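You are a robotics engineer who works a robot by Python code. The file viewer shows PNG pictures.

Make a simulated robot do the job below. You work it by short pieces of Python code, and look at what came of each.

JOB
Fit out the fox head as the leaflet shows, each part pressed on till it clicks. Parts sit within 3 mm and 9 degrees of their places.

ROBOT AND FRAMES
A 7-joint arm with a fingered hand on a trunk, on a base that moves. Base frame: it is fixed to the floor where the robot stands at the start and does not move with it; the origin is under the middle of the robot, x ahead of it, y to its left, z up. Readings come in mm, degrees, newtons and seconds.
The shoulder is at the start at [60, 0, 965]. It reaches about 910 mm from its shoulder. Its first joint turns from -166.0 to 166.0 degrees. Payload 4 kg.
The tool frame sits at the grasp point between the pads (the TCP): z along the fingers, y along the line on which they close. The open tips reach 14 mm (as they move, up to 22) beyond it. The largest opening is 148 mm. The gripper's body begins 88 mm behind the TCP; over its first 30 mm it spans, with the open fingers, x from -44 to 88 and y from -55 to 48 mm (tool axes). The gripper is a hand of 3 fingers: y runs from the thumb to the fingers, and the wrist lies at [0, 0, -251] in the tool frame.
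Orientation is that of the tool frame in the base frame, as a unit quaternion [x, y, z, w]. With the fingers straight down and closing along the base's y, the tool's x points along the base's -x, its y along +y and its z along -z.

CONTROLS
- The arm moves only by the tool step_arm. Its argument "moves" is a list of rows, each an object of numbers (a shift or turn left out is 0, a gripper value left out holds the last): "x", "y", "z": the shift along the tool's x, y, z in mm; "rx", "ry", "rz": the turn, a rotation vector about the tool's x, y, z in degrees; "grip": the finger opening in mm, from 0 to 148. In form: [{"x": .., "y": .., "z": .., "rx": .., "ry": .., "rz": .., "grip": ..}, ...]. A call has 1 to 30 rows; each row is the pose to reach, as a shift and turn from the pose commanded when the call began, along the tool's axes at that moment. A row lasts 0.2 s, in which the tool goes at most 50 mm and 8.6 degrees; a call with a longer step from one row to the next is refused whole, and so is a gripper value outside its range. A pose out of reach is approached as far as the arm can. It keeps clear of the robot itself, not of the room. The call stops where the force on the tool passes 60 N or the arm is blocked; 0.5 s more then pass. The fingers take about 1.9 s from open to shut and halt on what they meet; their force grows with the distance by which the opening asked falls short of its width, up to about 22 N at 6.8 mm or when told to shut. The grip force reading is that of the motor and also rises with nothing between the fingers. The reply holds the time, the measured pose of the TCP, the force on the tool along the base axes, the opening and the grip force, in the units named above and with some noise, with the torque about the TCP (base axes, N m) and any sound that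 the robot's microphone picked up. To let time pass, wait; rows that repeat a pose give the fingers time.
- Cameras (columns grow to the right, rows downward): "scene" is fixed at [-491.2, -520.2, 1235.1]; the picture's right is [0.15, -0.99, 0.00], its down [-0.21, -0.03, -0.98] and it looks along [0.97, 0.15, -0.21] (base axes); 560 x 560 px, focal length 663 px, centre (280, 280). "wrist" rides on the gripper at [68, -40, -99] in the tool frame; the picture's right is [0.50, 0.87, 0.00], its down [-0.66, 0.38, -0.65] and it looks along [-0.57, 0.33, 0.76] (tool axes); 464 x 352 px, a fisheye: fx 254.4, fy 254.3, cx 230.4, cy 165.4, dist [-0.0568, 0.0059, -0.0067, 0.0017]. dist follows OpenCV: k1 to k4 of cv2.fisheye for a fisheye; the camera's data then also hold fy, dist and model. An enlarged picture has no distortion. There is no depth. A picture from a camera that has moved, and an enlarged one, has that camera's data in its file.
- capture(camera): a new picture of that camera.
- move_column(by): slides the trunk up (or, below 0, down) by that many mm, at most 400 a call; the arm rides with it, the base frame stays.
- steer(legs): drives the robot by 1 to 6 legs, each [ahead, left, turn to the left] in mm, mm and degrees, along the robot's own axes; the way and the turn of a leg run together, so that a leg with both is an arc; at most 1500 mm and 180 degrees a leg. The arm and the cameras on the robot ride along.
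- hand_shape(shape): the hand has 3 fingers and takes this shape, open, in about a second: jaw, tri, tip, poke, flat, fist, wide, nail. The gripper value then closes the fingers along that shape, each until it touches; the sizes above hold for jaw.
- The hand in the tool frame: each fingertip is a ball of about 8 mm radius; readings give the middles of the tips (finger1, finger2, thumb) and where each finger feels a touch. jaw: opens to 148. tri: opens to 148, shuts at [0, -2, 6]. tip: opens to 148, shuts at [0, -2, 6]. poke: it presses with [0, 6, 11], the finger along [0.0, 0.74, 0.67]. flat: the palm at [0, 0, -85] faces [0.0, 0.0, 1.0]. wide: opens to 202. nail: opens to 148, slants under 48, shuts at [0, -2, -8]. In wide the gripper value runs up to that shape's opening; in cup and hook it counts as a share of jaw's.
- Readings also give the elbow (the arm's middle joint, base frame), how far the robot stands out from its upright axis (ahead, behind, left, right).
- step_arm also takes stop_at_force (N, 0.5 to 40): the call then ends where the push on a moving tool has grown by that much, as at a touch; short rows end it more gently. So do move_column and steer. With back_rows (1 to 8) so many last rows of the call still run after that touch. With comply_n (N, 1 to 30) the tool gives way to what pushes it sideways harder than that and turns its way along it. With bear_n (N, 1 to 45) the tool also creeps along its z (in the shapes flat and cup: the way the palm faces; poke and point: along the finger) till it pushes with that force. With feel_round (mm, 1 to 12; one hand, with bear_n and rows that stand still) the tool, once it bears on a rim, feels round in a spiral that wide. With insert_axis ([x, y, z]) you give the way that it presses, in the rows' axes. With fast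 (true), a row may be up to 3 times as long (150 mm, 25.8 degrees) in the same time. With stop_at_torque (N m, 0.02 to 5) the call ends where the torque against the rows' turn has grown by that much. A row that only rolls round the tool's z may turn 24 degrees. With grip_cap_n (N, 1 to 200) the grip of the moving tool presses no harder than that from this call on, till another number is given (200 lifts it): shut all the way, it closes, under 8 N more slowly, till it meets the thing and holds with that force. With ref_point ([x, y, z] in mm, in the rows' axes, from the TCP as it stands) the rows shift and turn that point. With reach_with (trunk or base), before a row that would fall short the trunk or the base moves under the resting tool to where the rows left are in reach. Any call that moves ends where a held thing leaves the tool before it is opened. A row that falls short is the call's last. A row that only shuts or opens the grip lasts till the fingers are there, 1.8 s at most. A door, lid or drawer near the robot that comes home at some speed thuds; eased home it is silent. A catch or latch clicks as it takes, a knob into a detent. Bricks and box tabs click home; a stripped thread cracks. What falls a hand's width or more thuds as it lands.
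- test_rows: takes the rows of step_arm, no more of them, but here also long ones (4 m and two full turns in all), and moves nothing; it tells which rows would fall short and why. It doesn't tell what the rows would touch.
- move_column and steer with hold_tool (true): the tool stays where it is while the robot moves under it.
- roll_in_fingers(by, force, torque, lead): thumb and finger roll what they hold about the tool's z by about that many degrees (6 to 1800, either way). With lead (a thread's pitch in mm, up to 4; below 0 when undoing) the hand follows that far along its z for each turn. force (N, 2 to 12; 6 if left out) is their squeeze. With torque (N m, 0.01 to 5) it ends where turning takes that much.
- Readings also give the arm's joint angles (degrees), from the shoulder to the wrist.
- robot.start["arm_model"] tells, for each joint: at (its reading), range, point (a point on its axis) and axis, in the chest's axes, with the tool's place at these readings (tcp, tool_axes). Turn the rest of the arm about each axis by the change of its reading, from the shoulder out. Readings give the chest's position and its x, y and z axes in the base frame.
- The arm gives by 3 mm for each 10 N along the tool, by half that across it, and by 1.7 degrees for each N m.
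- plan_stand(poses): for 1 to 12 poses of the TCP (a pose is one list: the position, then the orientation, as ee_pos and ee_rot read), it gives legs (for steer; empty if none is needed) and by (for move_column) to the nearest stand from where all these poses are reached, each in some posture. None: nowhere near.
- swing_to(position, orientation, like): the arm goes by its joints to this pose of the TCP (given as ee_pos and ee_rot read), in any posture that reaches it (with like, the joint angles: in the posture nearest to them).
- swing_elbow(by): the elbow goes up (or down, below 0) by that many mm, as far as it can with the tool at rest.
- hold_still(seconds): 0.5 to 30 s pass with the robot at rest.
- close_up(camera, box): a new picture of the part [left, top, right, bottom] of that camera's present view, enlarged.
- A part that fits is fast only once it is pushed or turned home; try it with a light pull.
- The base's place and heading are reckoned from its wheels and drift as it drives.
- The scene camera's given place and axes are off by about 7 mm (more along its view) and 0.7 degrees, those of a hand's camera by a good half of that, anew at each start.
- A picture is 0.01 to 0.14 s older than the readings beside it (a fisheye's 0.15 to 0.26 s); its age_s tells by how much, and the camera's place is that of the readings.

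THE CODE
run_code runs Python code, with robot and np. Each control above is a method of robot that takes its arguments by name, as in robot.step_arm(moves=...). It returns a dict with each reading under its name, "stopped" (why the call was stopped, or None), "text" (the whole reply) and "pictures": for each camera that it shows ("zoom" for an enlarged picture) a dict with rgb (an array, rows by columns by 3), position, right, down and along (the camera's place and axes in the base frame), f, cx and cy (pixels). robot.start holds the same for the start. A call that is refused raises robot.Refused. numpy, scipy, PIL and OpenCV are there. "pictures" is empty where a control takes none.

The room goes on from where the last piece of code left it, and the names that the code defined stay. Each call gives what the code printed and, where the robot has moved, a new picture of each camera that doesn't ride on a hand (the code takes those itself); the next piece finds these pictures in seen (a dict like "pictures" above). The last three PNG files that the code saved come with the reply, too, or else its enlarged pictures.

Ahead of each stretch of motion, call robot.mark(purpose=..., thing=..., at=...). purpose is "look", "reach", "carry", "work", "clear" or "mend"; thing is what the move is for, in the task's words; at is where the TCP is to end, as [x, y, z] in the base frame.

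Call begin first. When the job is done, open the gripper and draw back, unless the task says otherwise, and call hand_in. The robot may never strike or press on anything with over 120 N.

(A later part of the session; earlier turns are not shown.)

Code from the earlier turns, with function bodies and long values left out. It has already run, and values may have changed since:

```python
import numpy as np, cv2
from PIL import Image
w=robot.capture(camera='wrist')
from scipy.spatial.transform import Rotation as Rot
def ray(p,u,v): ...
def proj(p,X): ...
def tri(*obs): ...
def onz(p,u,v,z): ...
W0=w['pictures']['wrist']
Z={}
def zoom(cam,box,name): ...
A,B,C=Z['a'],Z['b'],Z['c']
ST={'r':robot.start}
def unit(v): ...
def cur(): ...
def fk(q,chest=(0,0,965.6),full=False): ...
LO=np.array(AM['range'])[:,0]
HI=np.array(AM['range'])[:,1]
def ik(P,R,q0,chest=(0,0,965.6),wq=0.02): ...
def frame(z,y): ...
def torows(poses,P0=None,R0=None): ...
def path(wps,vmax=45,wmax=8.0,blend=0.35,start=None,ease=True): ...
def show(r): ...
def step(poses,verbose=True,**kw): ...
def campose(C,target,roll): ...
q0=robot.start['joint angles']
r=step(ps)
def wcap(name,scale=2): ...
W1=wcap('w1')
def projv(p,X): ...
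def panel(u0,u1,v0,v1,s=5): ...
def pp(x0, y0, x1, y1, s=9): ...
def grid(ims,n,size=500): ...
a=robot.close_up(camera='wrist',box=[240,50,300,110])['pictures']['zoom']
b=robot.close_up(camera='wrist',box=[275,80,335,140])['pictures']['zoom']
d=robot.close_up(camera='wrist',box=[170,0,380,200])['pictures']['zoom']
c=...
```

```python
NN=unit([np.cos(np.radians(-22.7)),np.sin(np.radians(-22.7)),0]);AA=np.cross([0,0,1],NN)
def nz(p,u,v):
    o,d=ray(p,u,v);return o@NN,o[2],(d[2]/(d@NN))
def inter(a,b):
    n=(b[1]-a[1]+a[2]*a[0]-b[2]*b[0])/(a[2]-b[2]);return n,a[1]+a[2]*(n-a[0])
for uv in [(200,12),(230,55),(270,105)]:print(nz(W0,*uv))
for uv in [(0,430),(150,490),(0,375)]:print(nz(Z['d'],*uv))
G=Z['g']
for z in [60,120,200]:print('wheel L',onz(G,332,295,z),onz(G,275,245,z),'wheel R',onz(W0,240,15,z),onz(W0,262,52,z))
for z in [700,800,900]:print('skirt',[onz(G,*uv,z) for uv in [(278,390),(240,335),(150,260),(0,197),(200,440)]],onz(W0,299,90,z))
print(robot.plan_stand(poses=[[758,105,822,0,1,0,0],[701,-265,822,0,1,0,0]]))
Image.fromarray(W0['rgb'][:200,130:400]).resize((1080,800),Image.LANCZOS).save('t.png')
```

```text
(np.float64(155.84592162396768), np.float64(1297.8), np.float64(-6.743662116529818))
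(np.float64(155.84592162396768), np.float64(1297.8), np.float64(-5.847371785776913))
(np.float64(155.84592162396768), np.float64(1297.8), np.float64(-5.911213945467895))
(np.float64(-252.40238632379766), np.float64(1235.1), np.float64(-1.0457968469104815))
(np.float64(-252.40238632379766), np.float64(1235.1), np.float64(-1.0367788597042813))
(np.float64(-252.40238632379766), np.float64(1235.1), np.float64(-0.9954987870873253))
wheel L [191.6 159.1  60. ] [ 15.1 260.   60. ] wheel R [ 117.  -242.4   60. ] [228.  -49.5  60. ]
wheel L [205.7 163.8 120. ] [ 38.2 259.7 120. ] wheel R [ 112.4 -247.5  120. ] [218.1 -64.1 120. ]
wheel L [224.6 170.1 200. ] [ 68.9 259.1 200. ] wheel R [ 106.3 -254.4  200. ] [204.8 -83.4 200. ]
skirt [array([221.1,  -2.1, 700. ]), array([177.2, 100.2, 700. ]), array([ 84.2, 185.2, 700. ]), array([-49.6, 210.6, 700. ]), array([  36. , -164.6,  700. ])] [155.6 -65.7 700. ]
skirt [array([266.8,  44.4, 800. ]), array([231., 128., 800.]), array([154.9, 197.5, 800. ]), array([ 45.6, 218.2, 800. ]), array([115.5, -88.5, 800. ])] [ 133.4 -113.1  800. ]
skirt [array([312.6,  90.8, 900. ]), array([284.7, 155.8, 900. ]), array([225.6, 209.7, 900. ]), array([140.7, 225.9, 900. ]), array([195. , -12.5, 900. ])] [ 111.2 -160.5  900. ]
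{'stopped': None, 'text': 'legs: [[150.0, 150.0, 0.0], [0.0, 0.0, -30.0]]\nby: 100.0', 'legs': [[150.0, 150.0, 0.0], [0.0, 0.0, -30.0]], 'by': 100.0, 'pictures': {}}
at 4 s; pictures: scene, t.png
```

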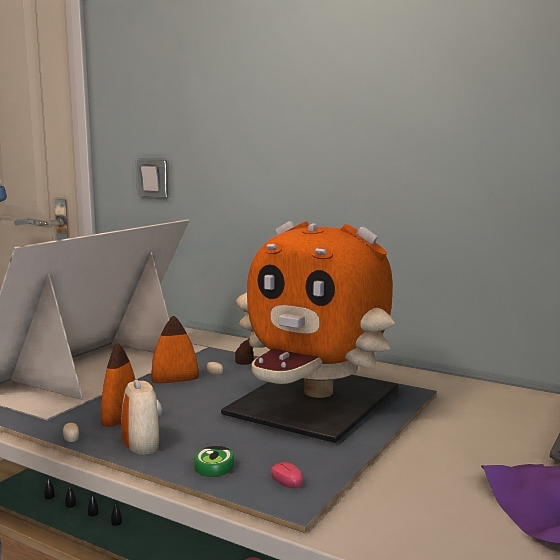

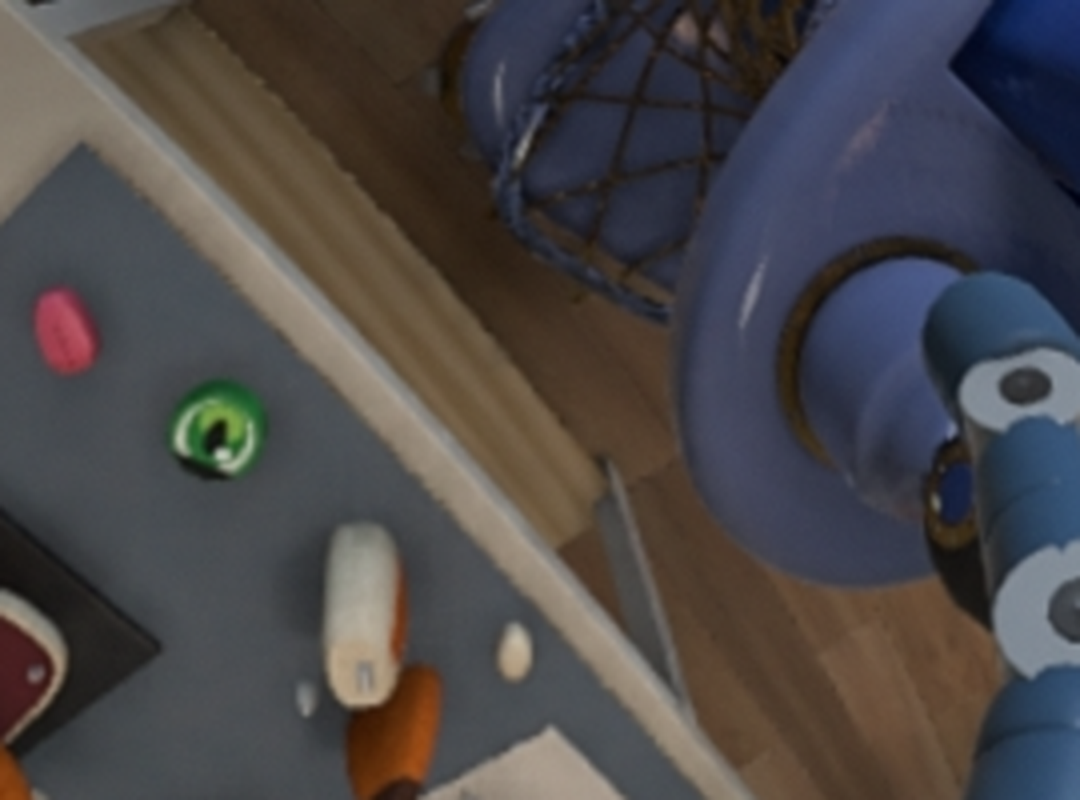

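```python
def down(psi,tilt=None):
    c,s=np.cos(np.radians(psi)),np.sin(np.radians(psi));return frame([0,0,-1],[-s,c,0])
def ikstand(P,R,stand,dz,seeds=12):
    x,y,h=stand;Rb=Rot.from_euler('z',h,degrees=True)
    Pl=Rb.inv().apply(np.array(P)-[x,y,0]);Rl=Rb.inv()*R
    rs=np.random.RandomState(0);out=[]
    for k in range(seeds):
        s=np.array(q0) if k==0 else rs.uniform(LO,HI)*0.7
        q,e=ik(Pl,Rl,s,chest=(0,0,965.6+dz),wq=0.01)
        if e<1:
            m=np.min(np.minimum(q-LO,HI-q)[:6]);out.append((m,q,Rb.apply(fk(q,np.array([0,0,965.6+dz]),True)[2][3])+[x,y,0]))
    out.sort(key=lambda t:-t[0]);return out
HF=unit([0.94,-0.34,0])
tests={'nose':(np.array([465,-389,963])-HF*125,frame(HF,[0,0,-1])),'eye':(np.array([480,-355,1008])-HF*30,frame(HF,[0,0,-1])),'tonguepick':([269,-410,818],down(53)),'beye':([758,105,820],down(-20)),'tuft':([701,-265,820],down(-20))}
for stand in [(0,0,0),(76,66,-22.7)]:
    for n,(P_,R_) in tests.items():
        for dz in [-100,0,100]:
            o=ikstand(P_,R_,stand,dz,6)
            print(stand,n,dz,[(round(a,0),b.round(0).tolist(),c.round().tolist()) for a,b,c in o[:1]])
```

```text
(0, 0, 0) nose -100 [(np.float64(5.0), [73.0, 1.0, -6.0, 142.0, 116.0, 72.0, 32.0], [70.0, -44.0, 1201.0])]
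(0, 0, 0) nose 0 [(np.float64(2.0), [79.0, 21.0, -0.0, 145.0, 120.0, 83.0, 12.0], [90.0, -150.0, 1268.0])]
(0, 0, 0) nose 100 [(np.float64(5.0), [90.0, 43.0, 11.0, 142.0, 119.0, 86.0, -8.0], [69.0, -257.0, 1286.0])]
(0, 0, 0) eye -100 [(np.float64(15.0), [62.0, 1.0, 3.0, 132.0, 130.0, 55.0, 34.0], [81.0, -36.0, 1202.0])]
(0, 0, 0) eye 0 [(np.float64(9.0), [59.0, 15.0, -0.0, 138.0, 138.0, 70.0, 18.0], [124.0, -107.0, 1281.0])]
(0, 0, 0) eye 100 [(np.float64(10.0), [63.0, 34.0, 4.0, 137.0, 140.0, 82.0, 4.0], [164.0, -195.0, 1323.0])]
(0, 0, 0) tonguepick -100 [(np.float64(49.0), [53.0, 21.0, -13.0, 94.0, 5.0, 66.0, 150.0], [145.0, -126.0, 1168.0])]
(0, 0, 0) tonguepick 0 [(np.float64(45.0), [51.0, 28.0, -16.0, 102.0, 10.0, 51.0, 146.0], [174.0, -154.0, 1245.0])]
(0, 0, 0) tonguepick 100 [(np.float64(42.0), [51.0, 40.0, -16.0, 105.0, 17.0, 38.0, 141.0], [206.0, -193.0, 1303.0])]
(0, 0, 0) beye -100 []
(0, 0, 0) beye 0 []
(0, 0, 0) beye 100 []
(0, 0, 0) tuft -100 []
(0, 0, 0) tuft 0 []
(0, 0, 0) tuft 100 []
(76, 66, -22.7) nose -100 [(np.float64(12.0), [73.0, 7.0, 2.0, 135.0, 103.0, 80.0, 37.0], [125.0, -34.0, 1196.0])]
(76, 66, -22.7) nose 0 [(np.float64(9.0), [86.0, 25.0, 16.0, 138.0, 104.0, 79.0, 16.0], [87.0, -124.0, 1257.0])]
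(76, 66, -22.7) nose 100 [(np.float64(12.0), [105.0, 52.0, 36.0, 135.0, 97.0, 63.0, -4.0], [-26.0, -194.0, 1250.0])]
(76, 66, -22.7) eye -100 [(np.float64(17.0), [60.0, 3.0, 8.0, 130.0, 116.0, 64.0, 41.0], [143.0, -7.0, 1200.0])]
(76, 66, -22.7) eye 0 [(np.float64(11.0), [63.0, 17.0, 12.0, 136.0, 122.0, 71.0, 21.0], [149.0, -89.0, 1277.0])]
(76, 66, -22.7) eye 100 [(np.float64(12.0), [69.0, 37.0, 19.0, 135.0, 122.0, 76.0, 2.0], [137.0, -186.0, 1315.0])]
(76, 66, -22.7) tonguepick -100 [(np.float64(48.0), [46.0, 22.0, -6.0, 91.0, 3.0, 67.0, 142.0], [187.0, -109.0, 1163.0])]
(76, 66, -22.7) tonguepick 0 [(np.float64(48.0), [44.0, 30.0, -9.0, 99.0, 6.0, 52.0, 139.0], [206.0, -141.0, 1240.0])]
(76, 66, -22.7) tonguepick 100 [(np.float64(45.0), [42.0, 41.0, -11.0, 102.0, 11.0, 39.0, 135.0], [229.0, -183.0, 1298.0])]
(76, 66, -22.7) beye -100 [(np.float64(17.0), [-32.0, 62.0, -19.0, 22.0, 16.0, 98.0, -68.0], [443.0, 81.0, 994.0])]
(76, 66, -22.7) beye 0 [(np.float64(38.0), [-35.0, 59.0, -17.0, 45.0, 15.0, 77.0, -70.0], [435.0, 96.0, 1107.0])]
(76, 66, -22.7) beye 100 [(np.float64(48.0), [-34.0, 66.0, -15.0, 50.0, 15.0, 66.0, -71.0], [448.0, 99.0, 1171.0])]
(76, 66, -22.7) tuft -100 []
(76, 66, -22.7) tuft 0 [(np.float64(29.0), [1.0, 66.0, -17.0, 31.0, 16.0, 84.0, -103.0], [422.0, -98.0, 1069.0])]
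(76, 66, -22.7) tuft 100 [(np.float64(36.0), [14.0, 72.0, 25.0, 38.0, -25.0, 73.0, -90.0], [407.0, -140.0, 1136.0])]
at 4 s; pictures: none, as the robot has not moved
```

```python
robot.mark(purpose='reach',thing='tongue (one stand that reaches all parts)',at=[620,54,1147])
r=robot.steer(legs=[[60,95,-22.7]]);ST['r']=r;print(r['text'])
W2=wcap('w2')
print(W2['position'],Rot.from_quat(r['ee_rot']).inv().apply(W2['position']-np.array(r['ee_pos'])))
RD={'W2':r}
```

```text
time_s: 5.4
ee_pos: [621.4, 50.0, 1147.1]
ee_rot: [0.892, 0.44, 0.095, 0.035]
ft_force: [0.6, -0.2, -1.1]
ft_torque: [-0.01, -0.01, 0.01]
finger_gap: 148.0
gripper_force: 0.1
shape: jaw
fingertips: [[71.0, 40.5, 5.7], [-71.5, 41.5, 5.9], [-0.5, -81.8, 6.4]]
joint angles: [-12.1, 17.3, 14.1, 58.5, -3.3, 93.1, 38.9]
elbow: [268.0, 43.5, 1272.3]
trunk travel left (down, up): [-400.0, 190.0]
robot x, y, heading: [79.4, 78.3, -23.3]
stands out: [580.0, 329.0, 320.0, 323.0]
chest position: [78.4, 80.7, 965.1]
chest axes: [[0.9191, -0.3941, 0.0], [0.3941, 0.9191, 0.0001], [0.0, -0.0001, 1.0]]
[ 611.1  126.8 1248.1] [ 68.7 -40.1 -99.4]
at 5 s; pictures: scene, w2.png
```

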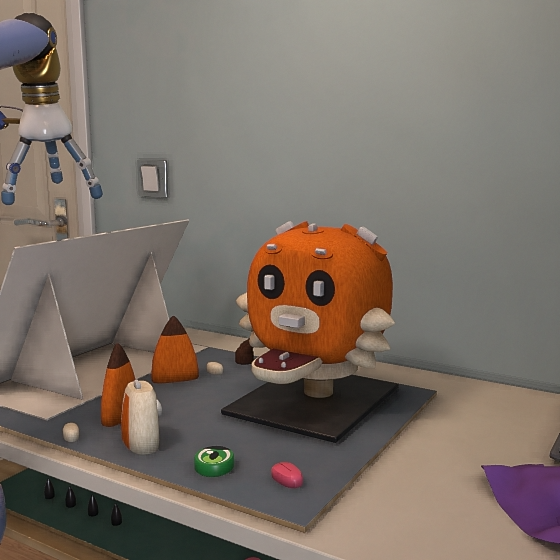

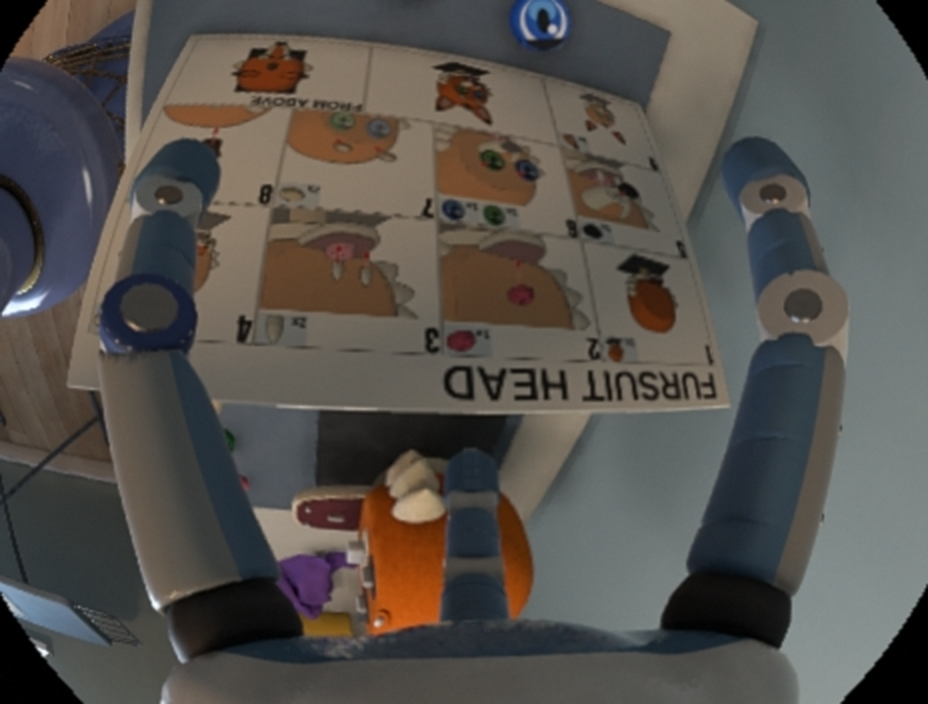

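```python
BASE={'W0':W0,'W1':W1,'W2':W2}
for k in ['a','b']:Z[k]['view']='W0'
for k in ['nose1','beye1','headside','g','h']:Z[k]['view']='W1'
for k in ['c','d','e','f']:Z[k]['view']='S'
CUR={'v':'W2'}
def zz(cam,box,name,save=False):
    W_,H_=(464,352) if cam=='wrist' else (560,560)
    b=np.array(box,float);s=min(max(b[2]-b[0],b[3]-b[1]),H_);cx,cy=(b[0]+b[2])/2,(b[1]+b[3])/2
    cx=min(max(cx,s/2),W_-s/2);cy=min(max(cy,s/2),H_-s/2)
    x0,y0=int(round(cx-s/2)),int(round(cy-s/2));s=int(s)
    z=robot.close_up(camera=cam,box=[max(x0,0),max(y0,0),min(x0+s,W_),min(y0+s,H_)])['pictures']['zoom']
    z['view']=CUR['v'] if cam=='wrist' else 'S';Z[name]=z
    if save:out(name)
    return z
def ticks(im,k):
    im=im.copy();h,w_=im.shape[:2]
    for t in range(0,int(w_/k)+1,50):
        x=int(round((t+.5)*k-.5));cv2.line(im,(x,0),(x,8),(255,255,0),1);cv2.line(im,(0,x),(8,x),(255,255,0),1)
    return im
def out(name,k=2,gain=1.0,draw=None,fn=None):
    im=cv2.resize(np.clip(Z[name]['rgb']*float(gain),0,255).astype('u1'),None,fx=k,fy=k,interpolation=cv2.INTER_CUBIC)
    if draw:draw(im,Z[name],k)
    Image.fromarray(im).save((fn or name)+'.png');return im
zz('wrist',[140,225,230,315],'w2head');out('w2head',gain=1.3)
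zz('wrist',[245,0,300,55],'w2beye');out('w2beye',gain=1.3)
zz('scene',[0,120,110,230],'s2hand');out('s2hand')
zz('wrist',[60,60,120,120],'w2thumb');zz('wrist',[350,60,410,120],'w2f1');zz('wrist',[205,215,265,275],'w2f2')
```

```text
at 5 s; pictures: w2head.png, w2beye.png, s2hand.png
```

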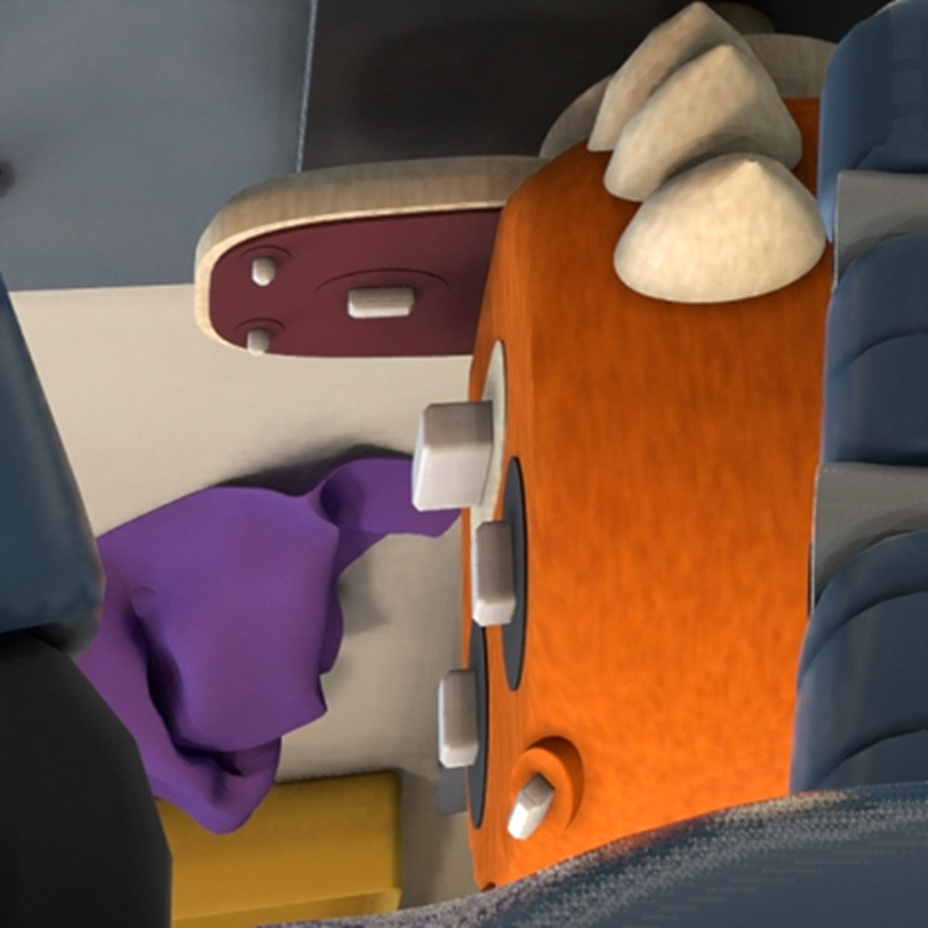

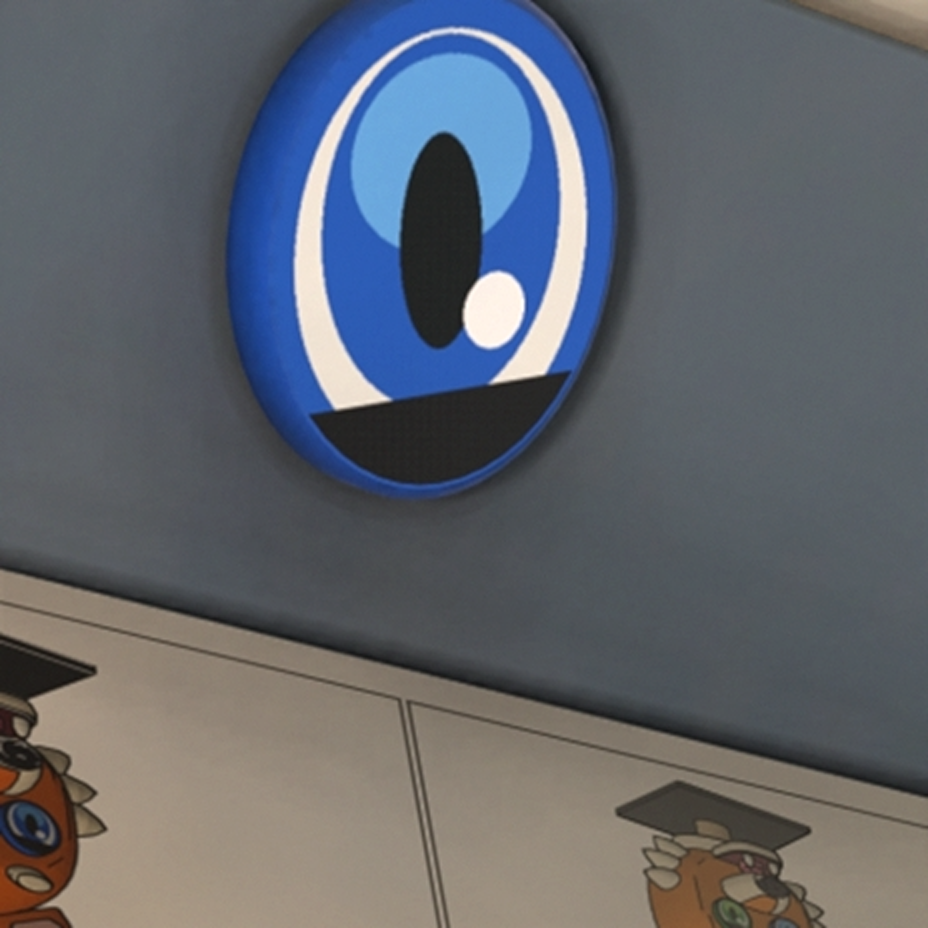

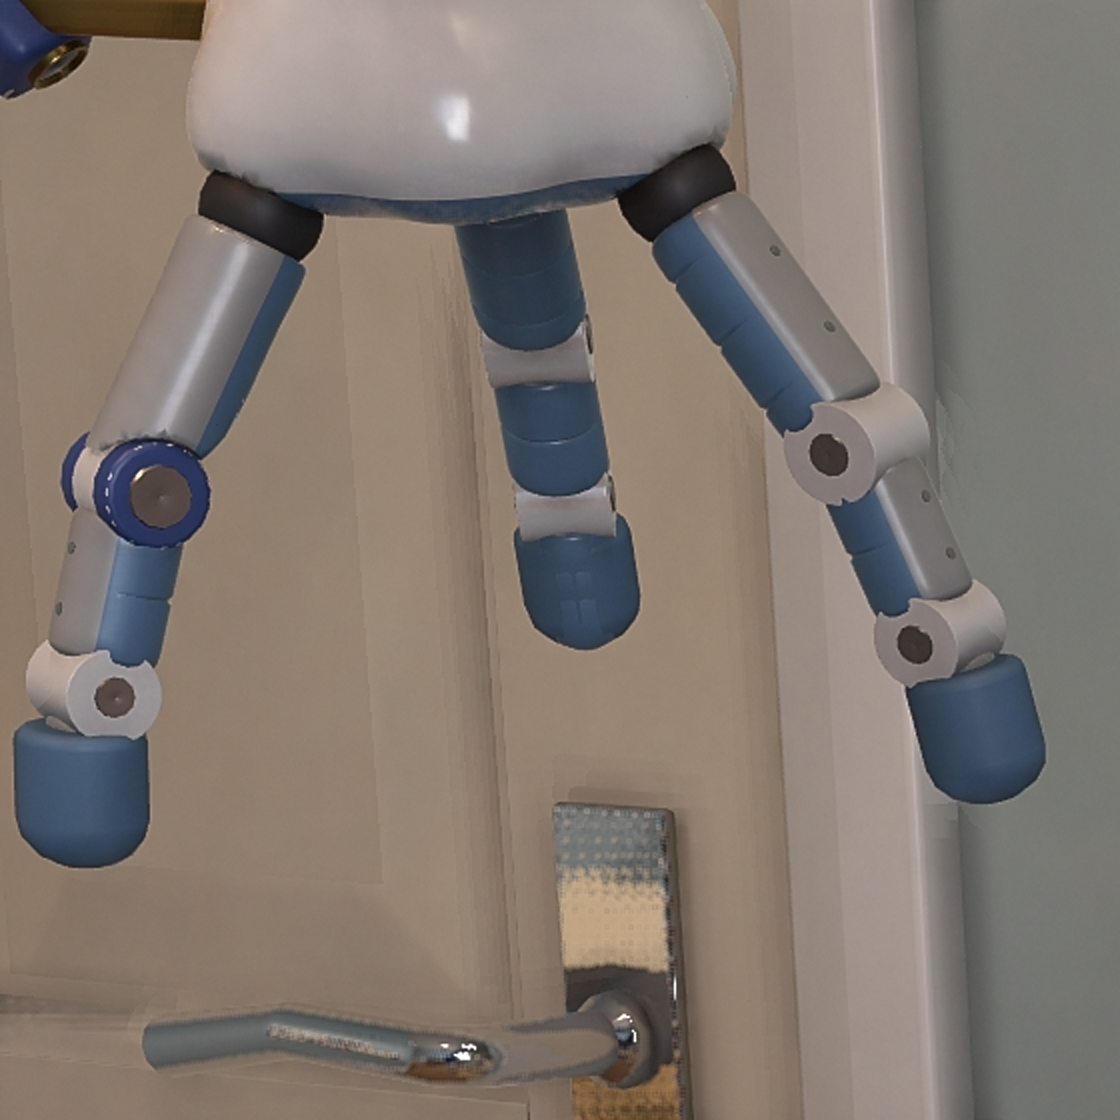

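```python
robot.mark(purpose='reach',thing='tongue',at=[269,-410,820])
ps=path([([480,-130,1150],down(-62),None)])
r=step(ps)
def view(name,save=True):
    p=robot.capture(camera='wrist')['pictures']['wrist'];p['view']=name;BASE[name]=p;Z[name]=p;CUR['v']=name;RD[name]=ST['r']
    if save:out(name)
    return p
view('W3');
```

```text
time_s: 7.7
ee_pos: [479.1, -130.8, 1150.7]
ee_rot: [0.516, 0.857, 0.001, -0.001]
ft_force: [0.3, 0.1, -0.3]
ft_torque: [0.01, -0.01, 0.0]
finger_gap: 148.0
gripper_force: 0.1
shape: jaw
fingertips: [[71.0, 40.5, 5.7], [-71.5, 41.5, 5.9], [-0.5, -81.8, 6.4]]
joint angles: [14.1, 8.7, 10.6, 68.2, -1.5, 103.3, -55.1]
elbow: [203.8, 9.9, 1292.3]
joints allow a turn about the tool's z of: [230.0, -120.0]
trunk travel left (down, up): [-400.0, 190.0]
robot x, y, heading: [79.1, 78.2, -23.2]
stands out: [542.0, 329.0, 320.0, 323.0]
chest position: [78.1, 80.7, 965.1]
chest axes: [[0.9195, -0.3931, 0.0], [0.3931, 0.9195, 0.0], [0.0, 0.0, 1.0]]
at 8 s; pictures: scene, W3.png
```

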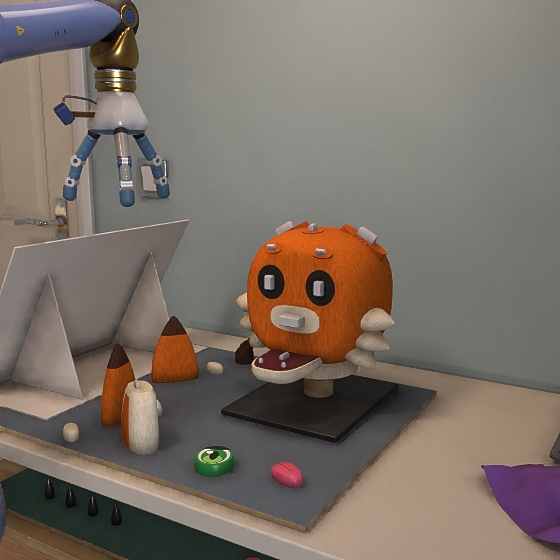

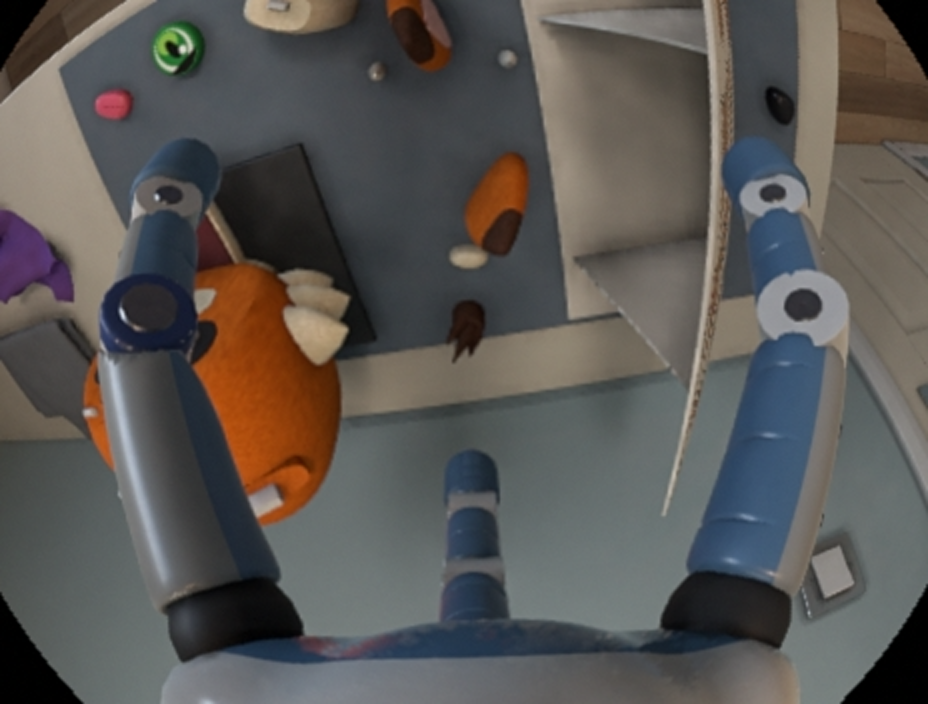

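```python
zz('wrist',[170,0,275,105],'w3teeth');zz('wrist',[200,70,315,185],'w3ear');zz('wrist',[25,0,110,85],'w3eye');zz('wrist',[110,0,190,80],'w3snout')
zz('wrist',[360,25,420,85],'w3nose');zz('wrist',[85,60,195,170],'w3plate');zz('wrist',[100,210,170,280],'w3earpeg');zz('wrist',[205,135,265,195],'w3tuft');zz('wrist',[205,70,275,140],'w3brow')
zz('scene',[55,110,180,235],'s3hand')
def sheet(names,fn,n=2,size=None,gain=1.0):
    ims=[np.clip(Z[k]['rgb']*float(gain),0,255).astype('u1') for k in names]
    Image.fromarray(grid(ims,n,size or ims[0].shape[0])).save(fn+'.png')
sheet(['w3teeth','w3ear','w3eye','w3snout','w3nose','w3plate','w3earpeg','w3tuft','w3brow'],'sh',3,gain=1.3)
out('s3hand')
```

```text
at 8 s; pictures: sh.png, s3hand.png
```

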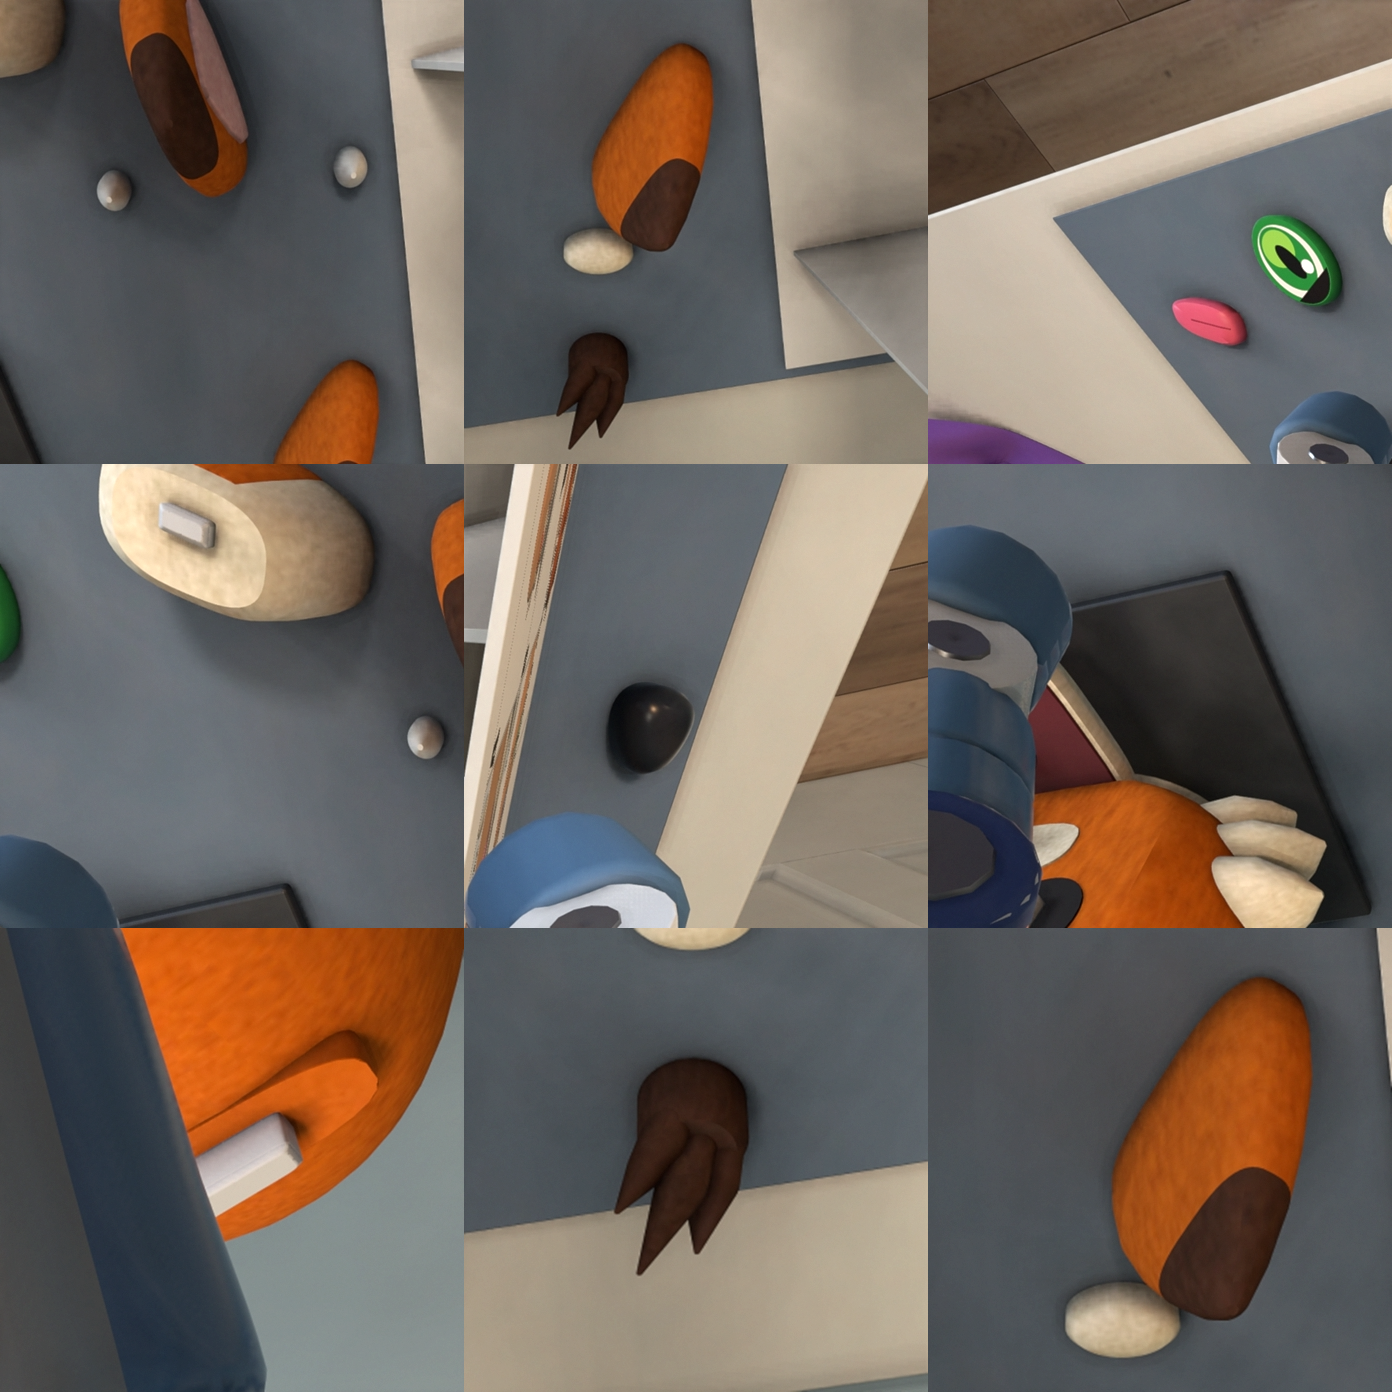

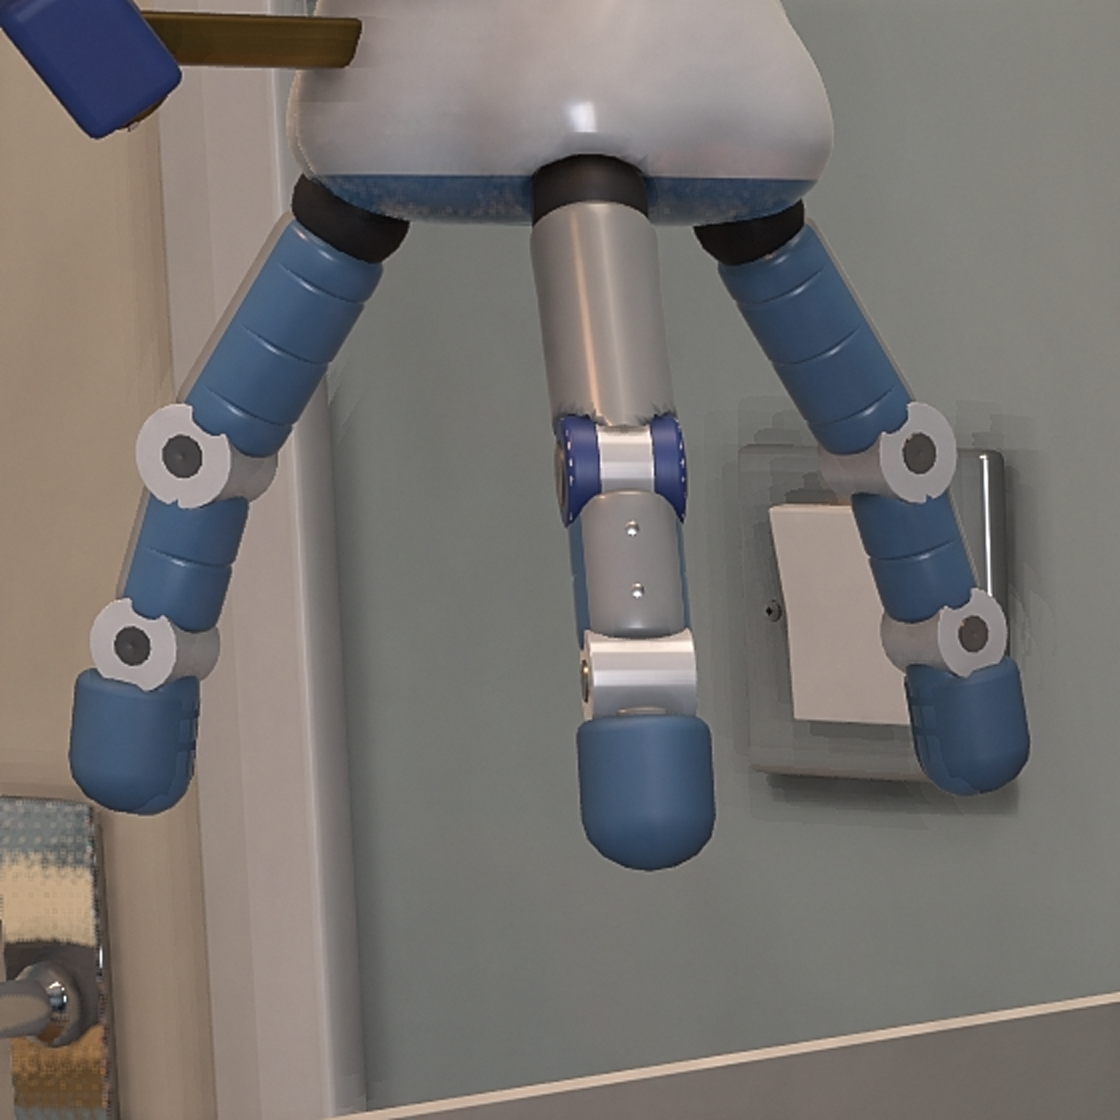

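```python
ps=path([([345,-325,1110],down(-22),None)])
r=step(ps,verbose=False);show(r)
view('W4');
```

```text
{'stopped': None, 'time_s': 9.6, 'ee_pos': [345.1, -323.6, 1108.3], 'ee_rot': [0.19, 0.982, -0.001, 0.001], 'ft_force': [-1.2, 0.1, 0.7], 'ft_torque': [-0.02, -0.03, -0.02], 'finger_gap': 148.0, 'gripper_force': 0.1, 'joint angles': [38.2, 14.6, 0.4, 68.0, -0.1, 97.2, -129.0], 'elbow': [192.1, -50.3, 1279.9]}
at 10 s; pictures: scene, W4.png
```

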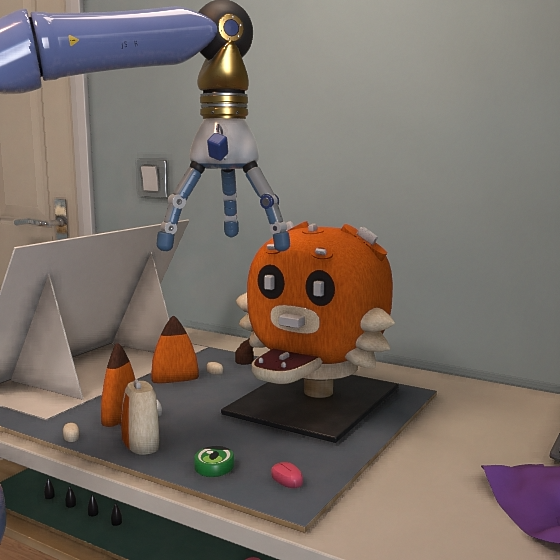

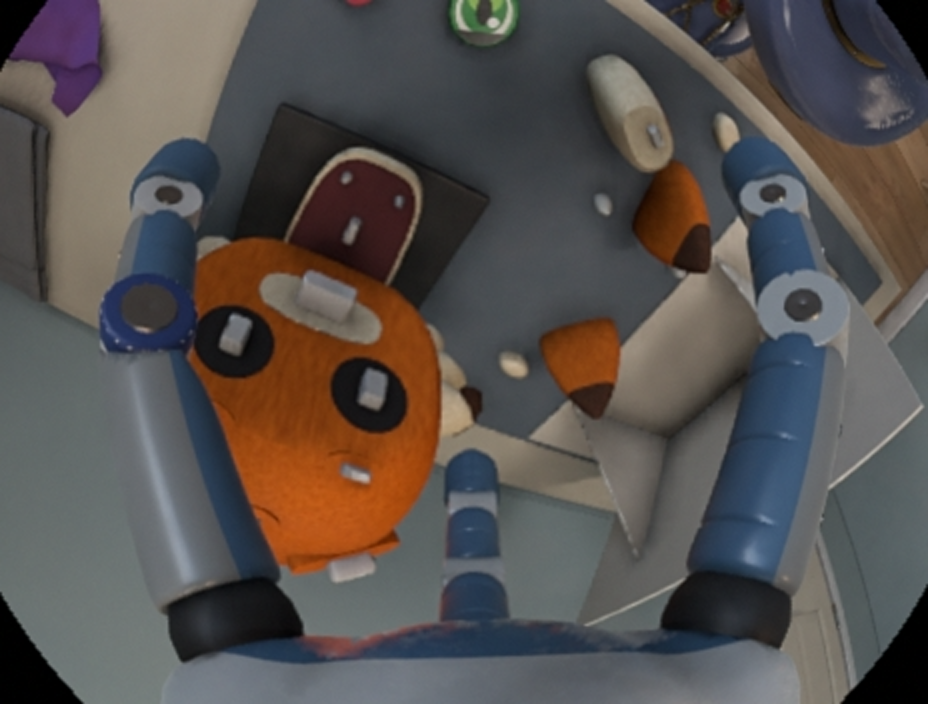

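```python
zz('wrist',[135,65,220,150],'w4jaw');zz('wrist',[95,120,210,235],'w4face');zz('wrist',[125,210,215,300],'w4top')
zz('wrist',[280,15,380,115],'w4snout');zz('wrist',[235,130,325,220],'w4ear');zz('wrist',[165,0,270,105],'w4eye');zz('wrist',[110,40,260,190],'w4plate')
zz('scene',[148,140,298,290],'s4hand')
zz('scene',[243,295,336,388],'sjaw');zz('scene',[250,240,343,333],'sface');zz('scene',[270,185,385,300],'stop')
zz('scene',[190,410,310,530],'seye')
out('w4jaw',gain=1.4);out('w4face',gain=1.3);out('w4top',gain=1.3)
```

```text
at 10 s; pictures: w4jaw.png, w4face.png, w4top.png
```

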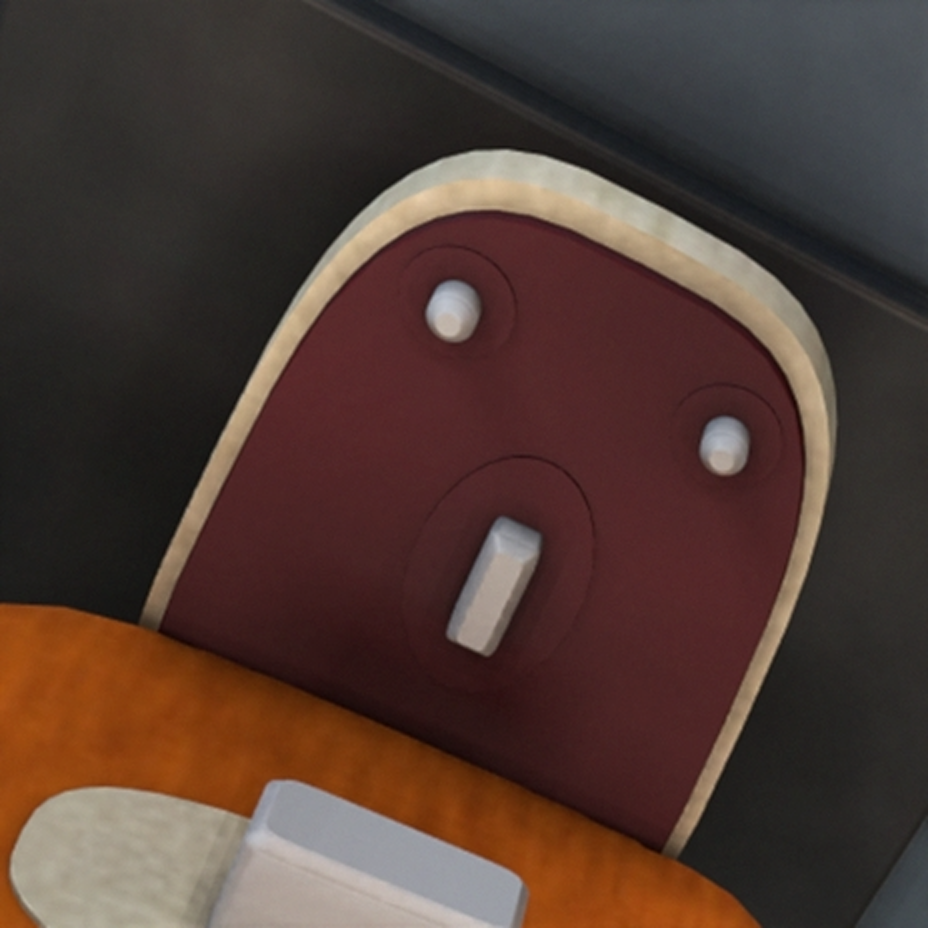

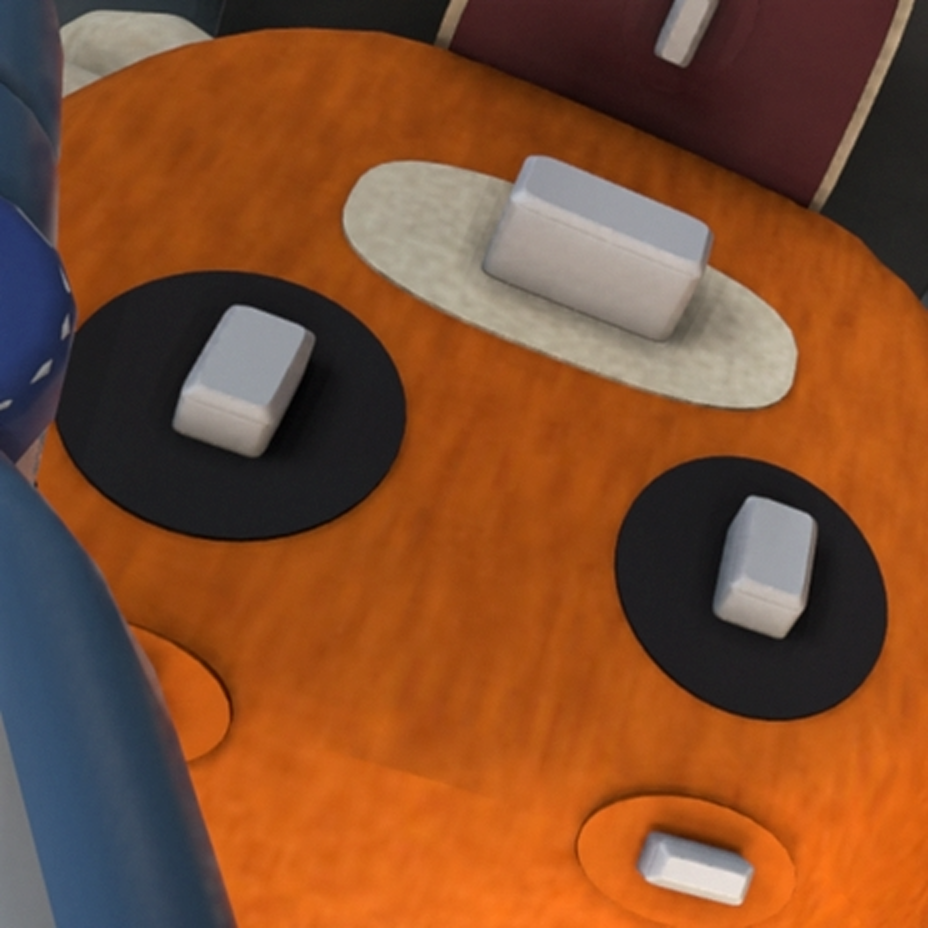

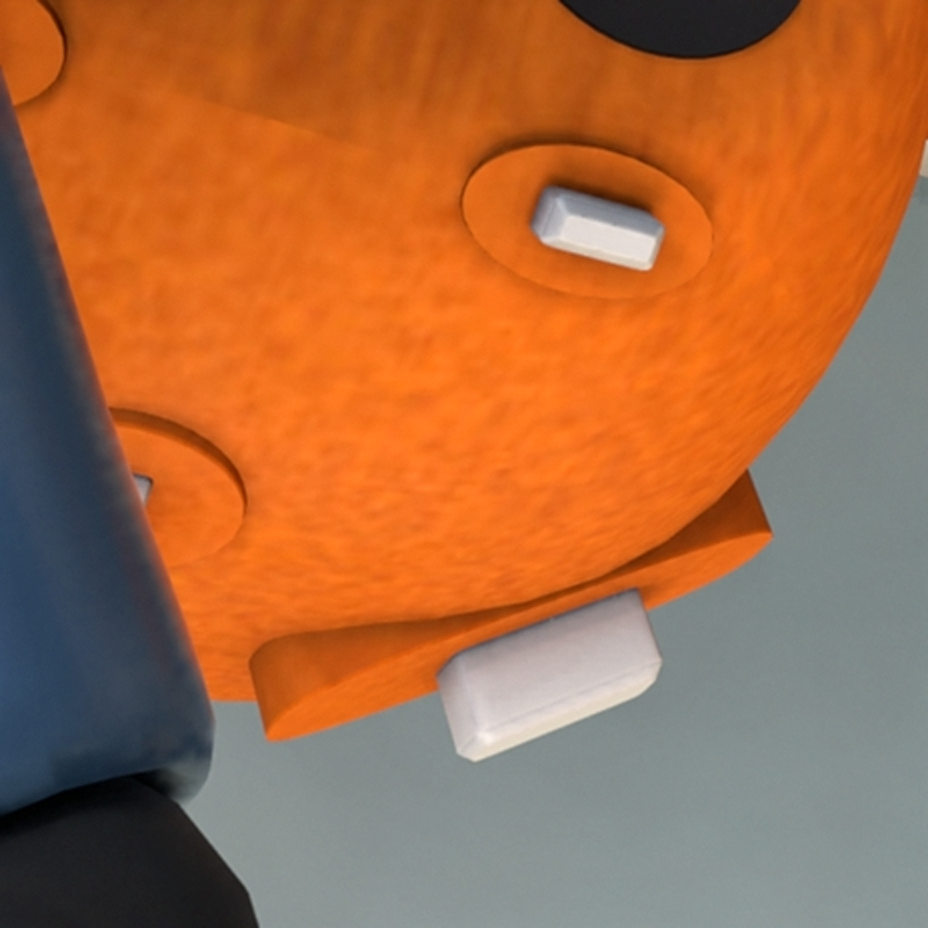

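```python
out('sjaw');out('sface');out('stop')
```

```text
at 10 s; pictures: sjaw.png, sface.png, stop.png
```

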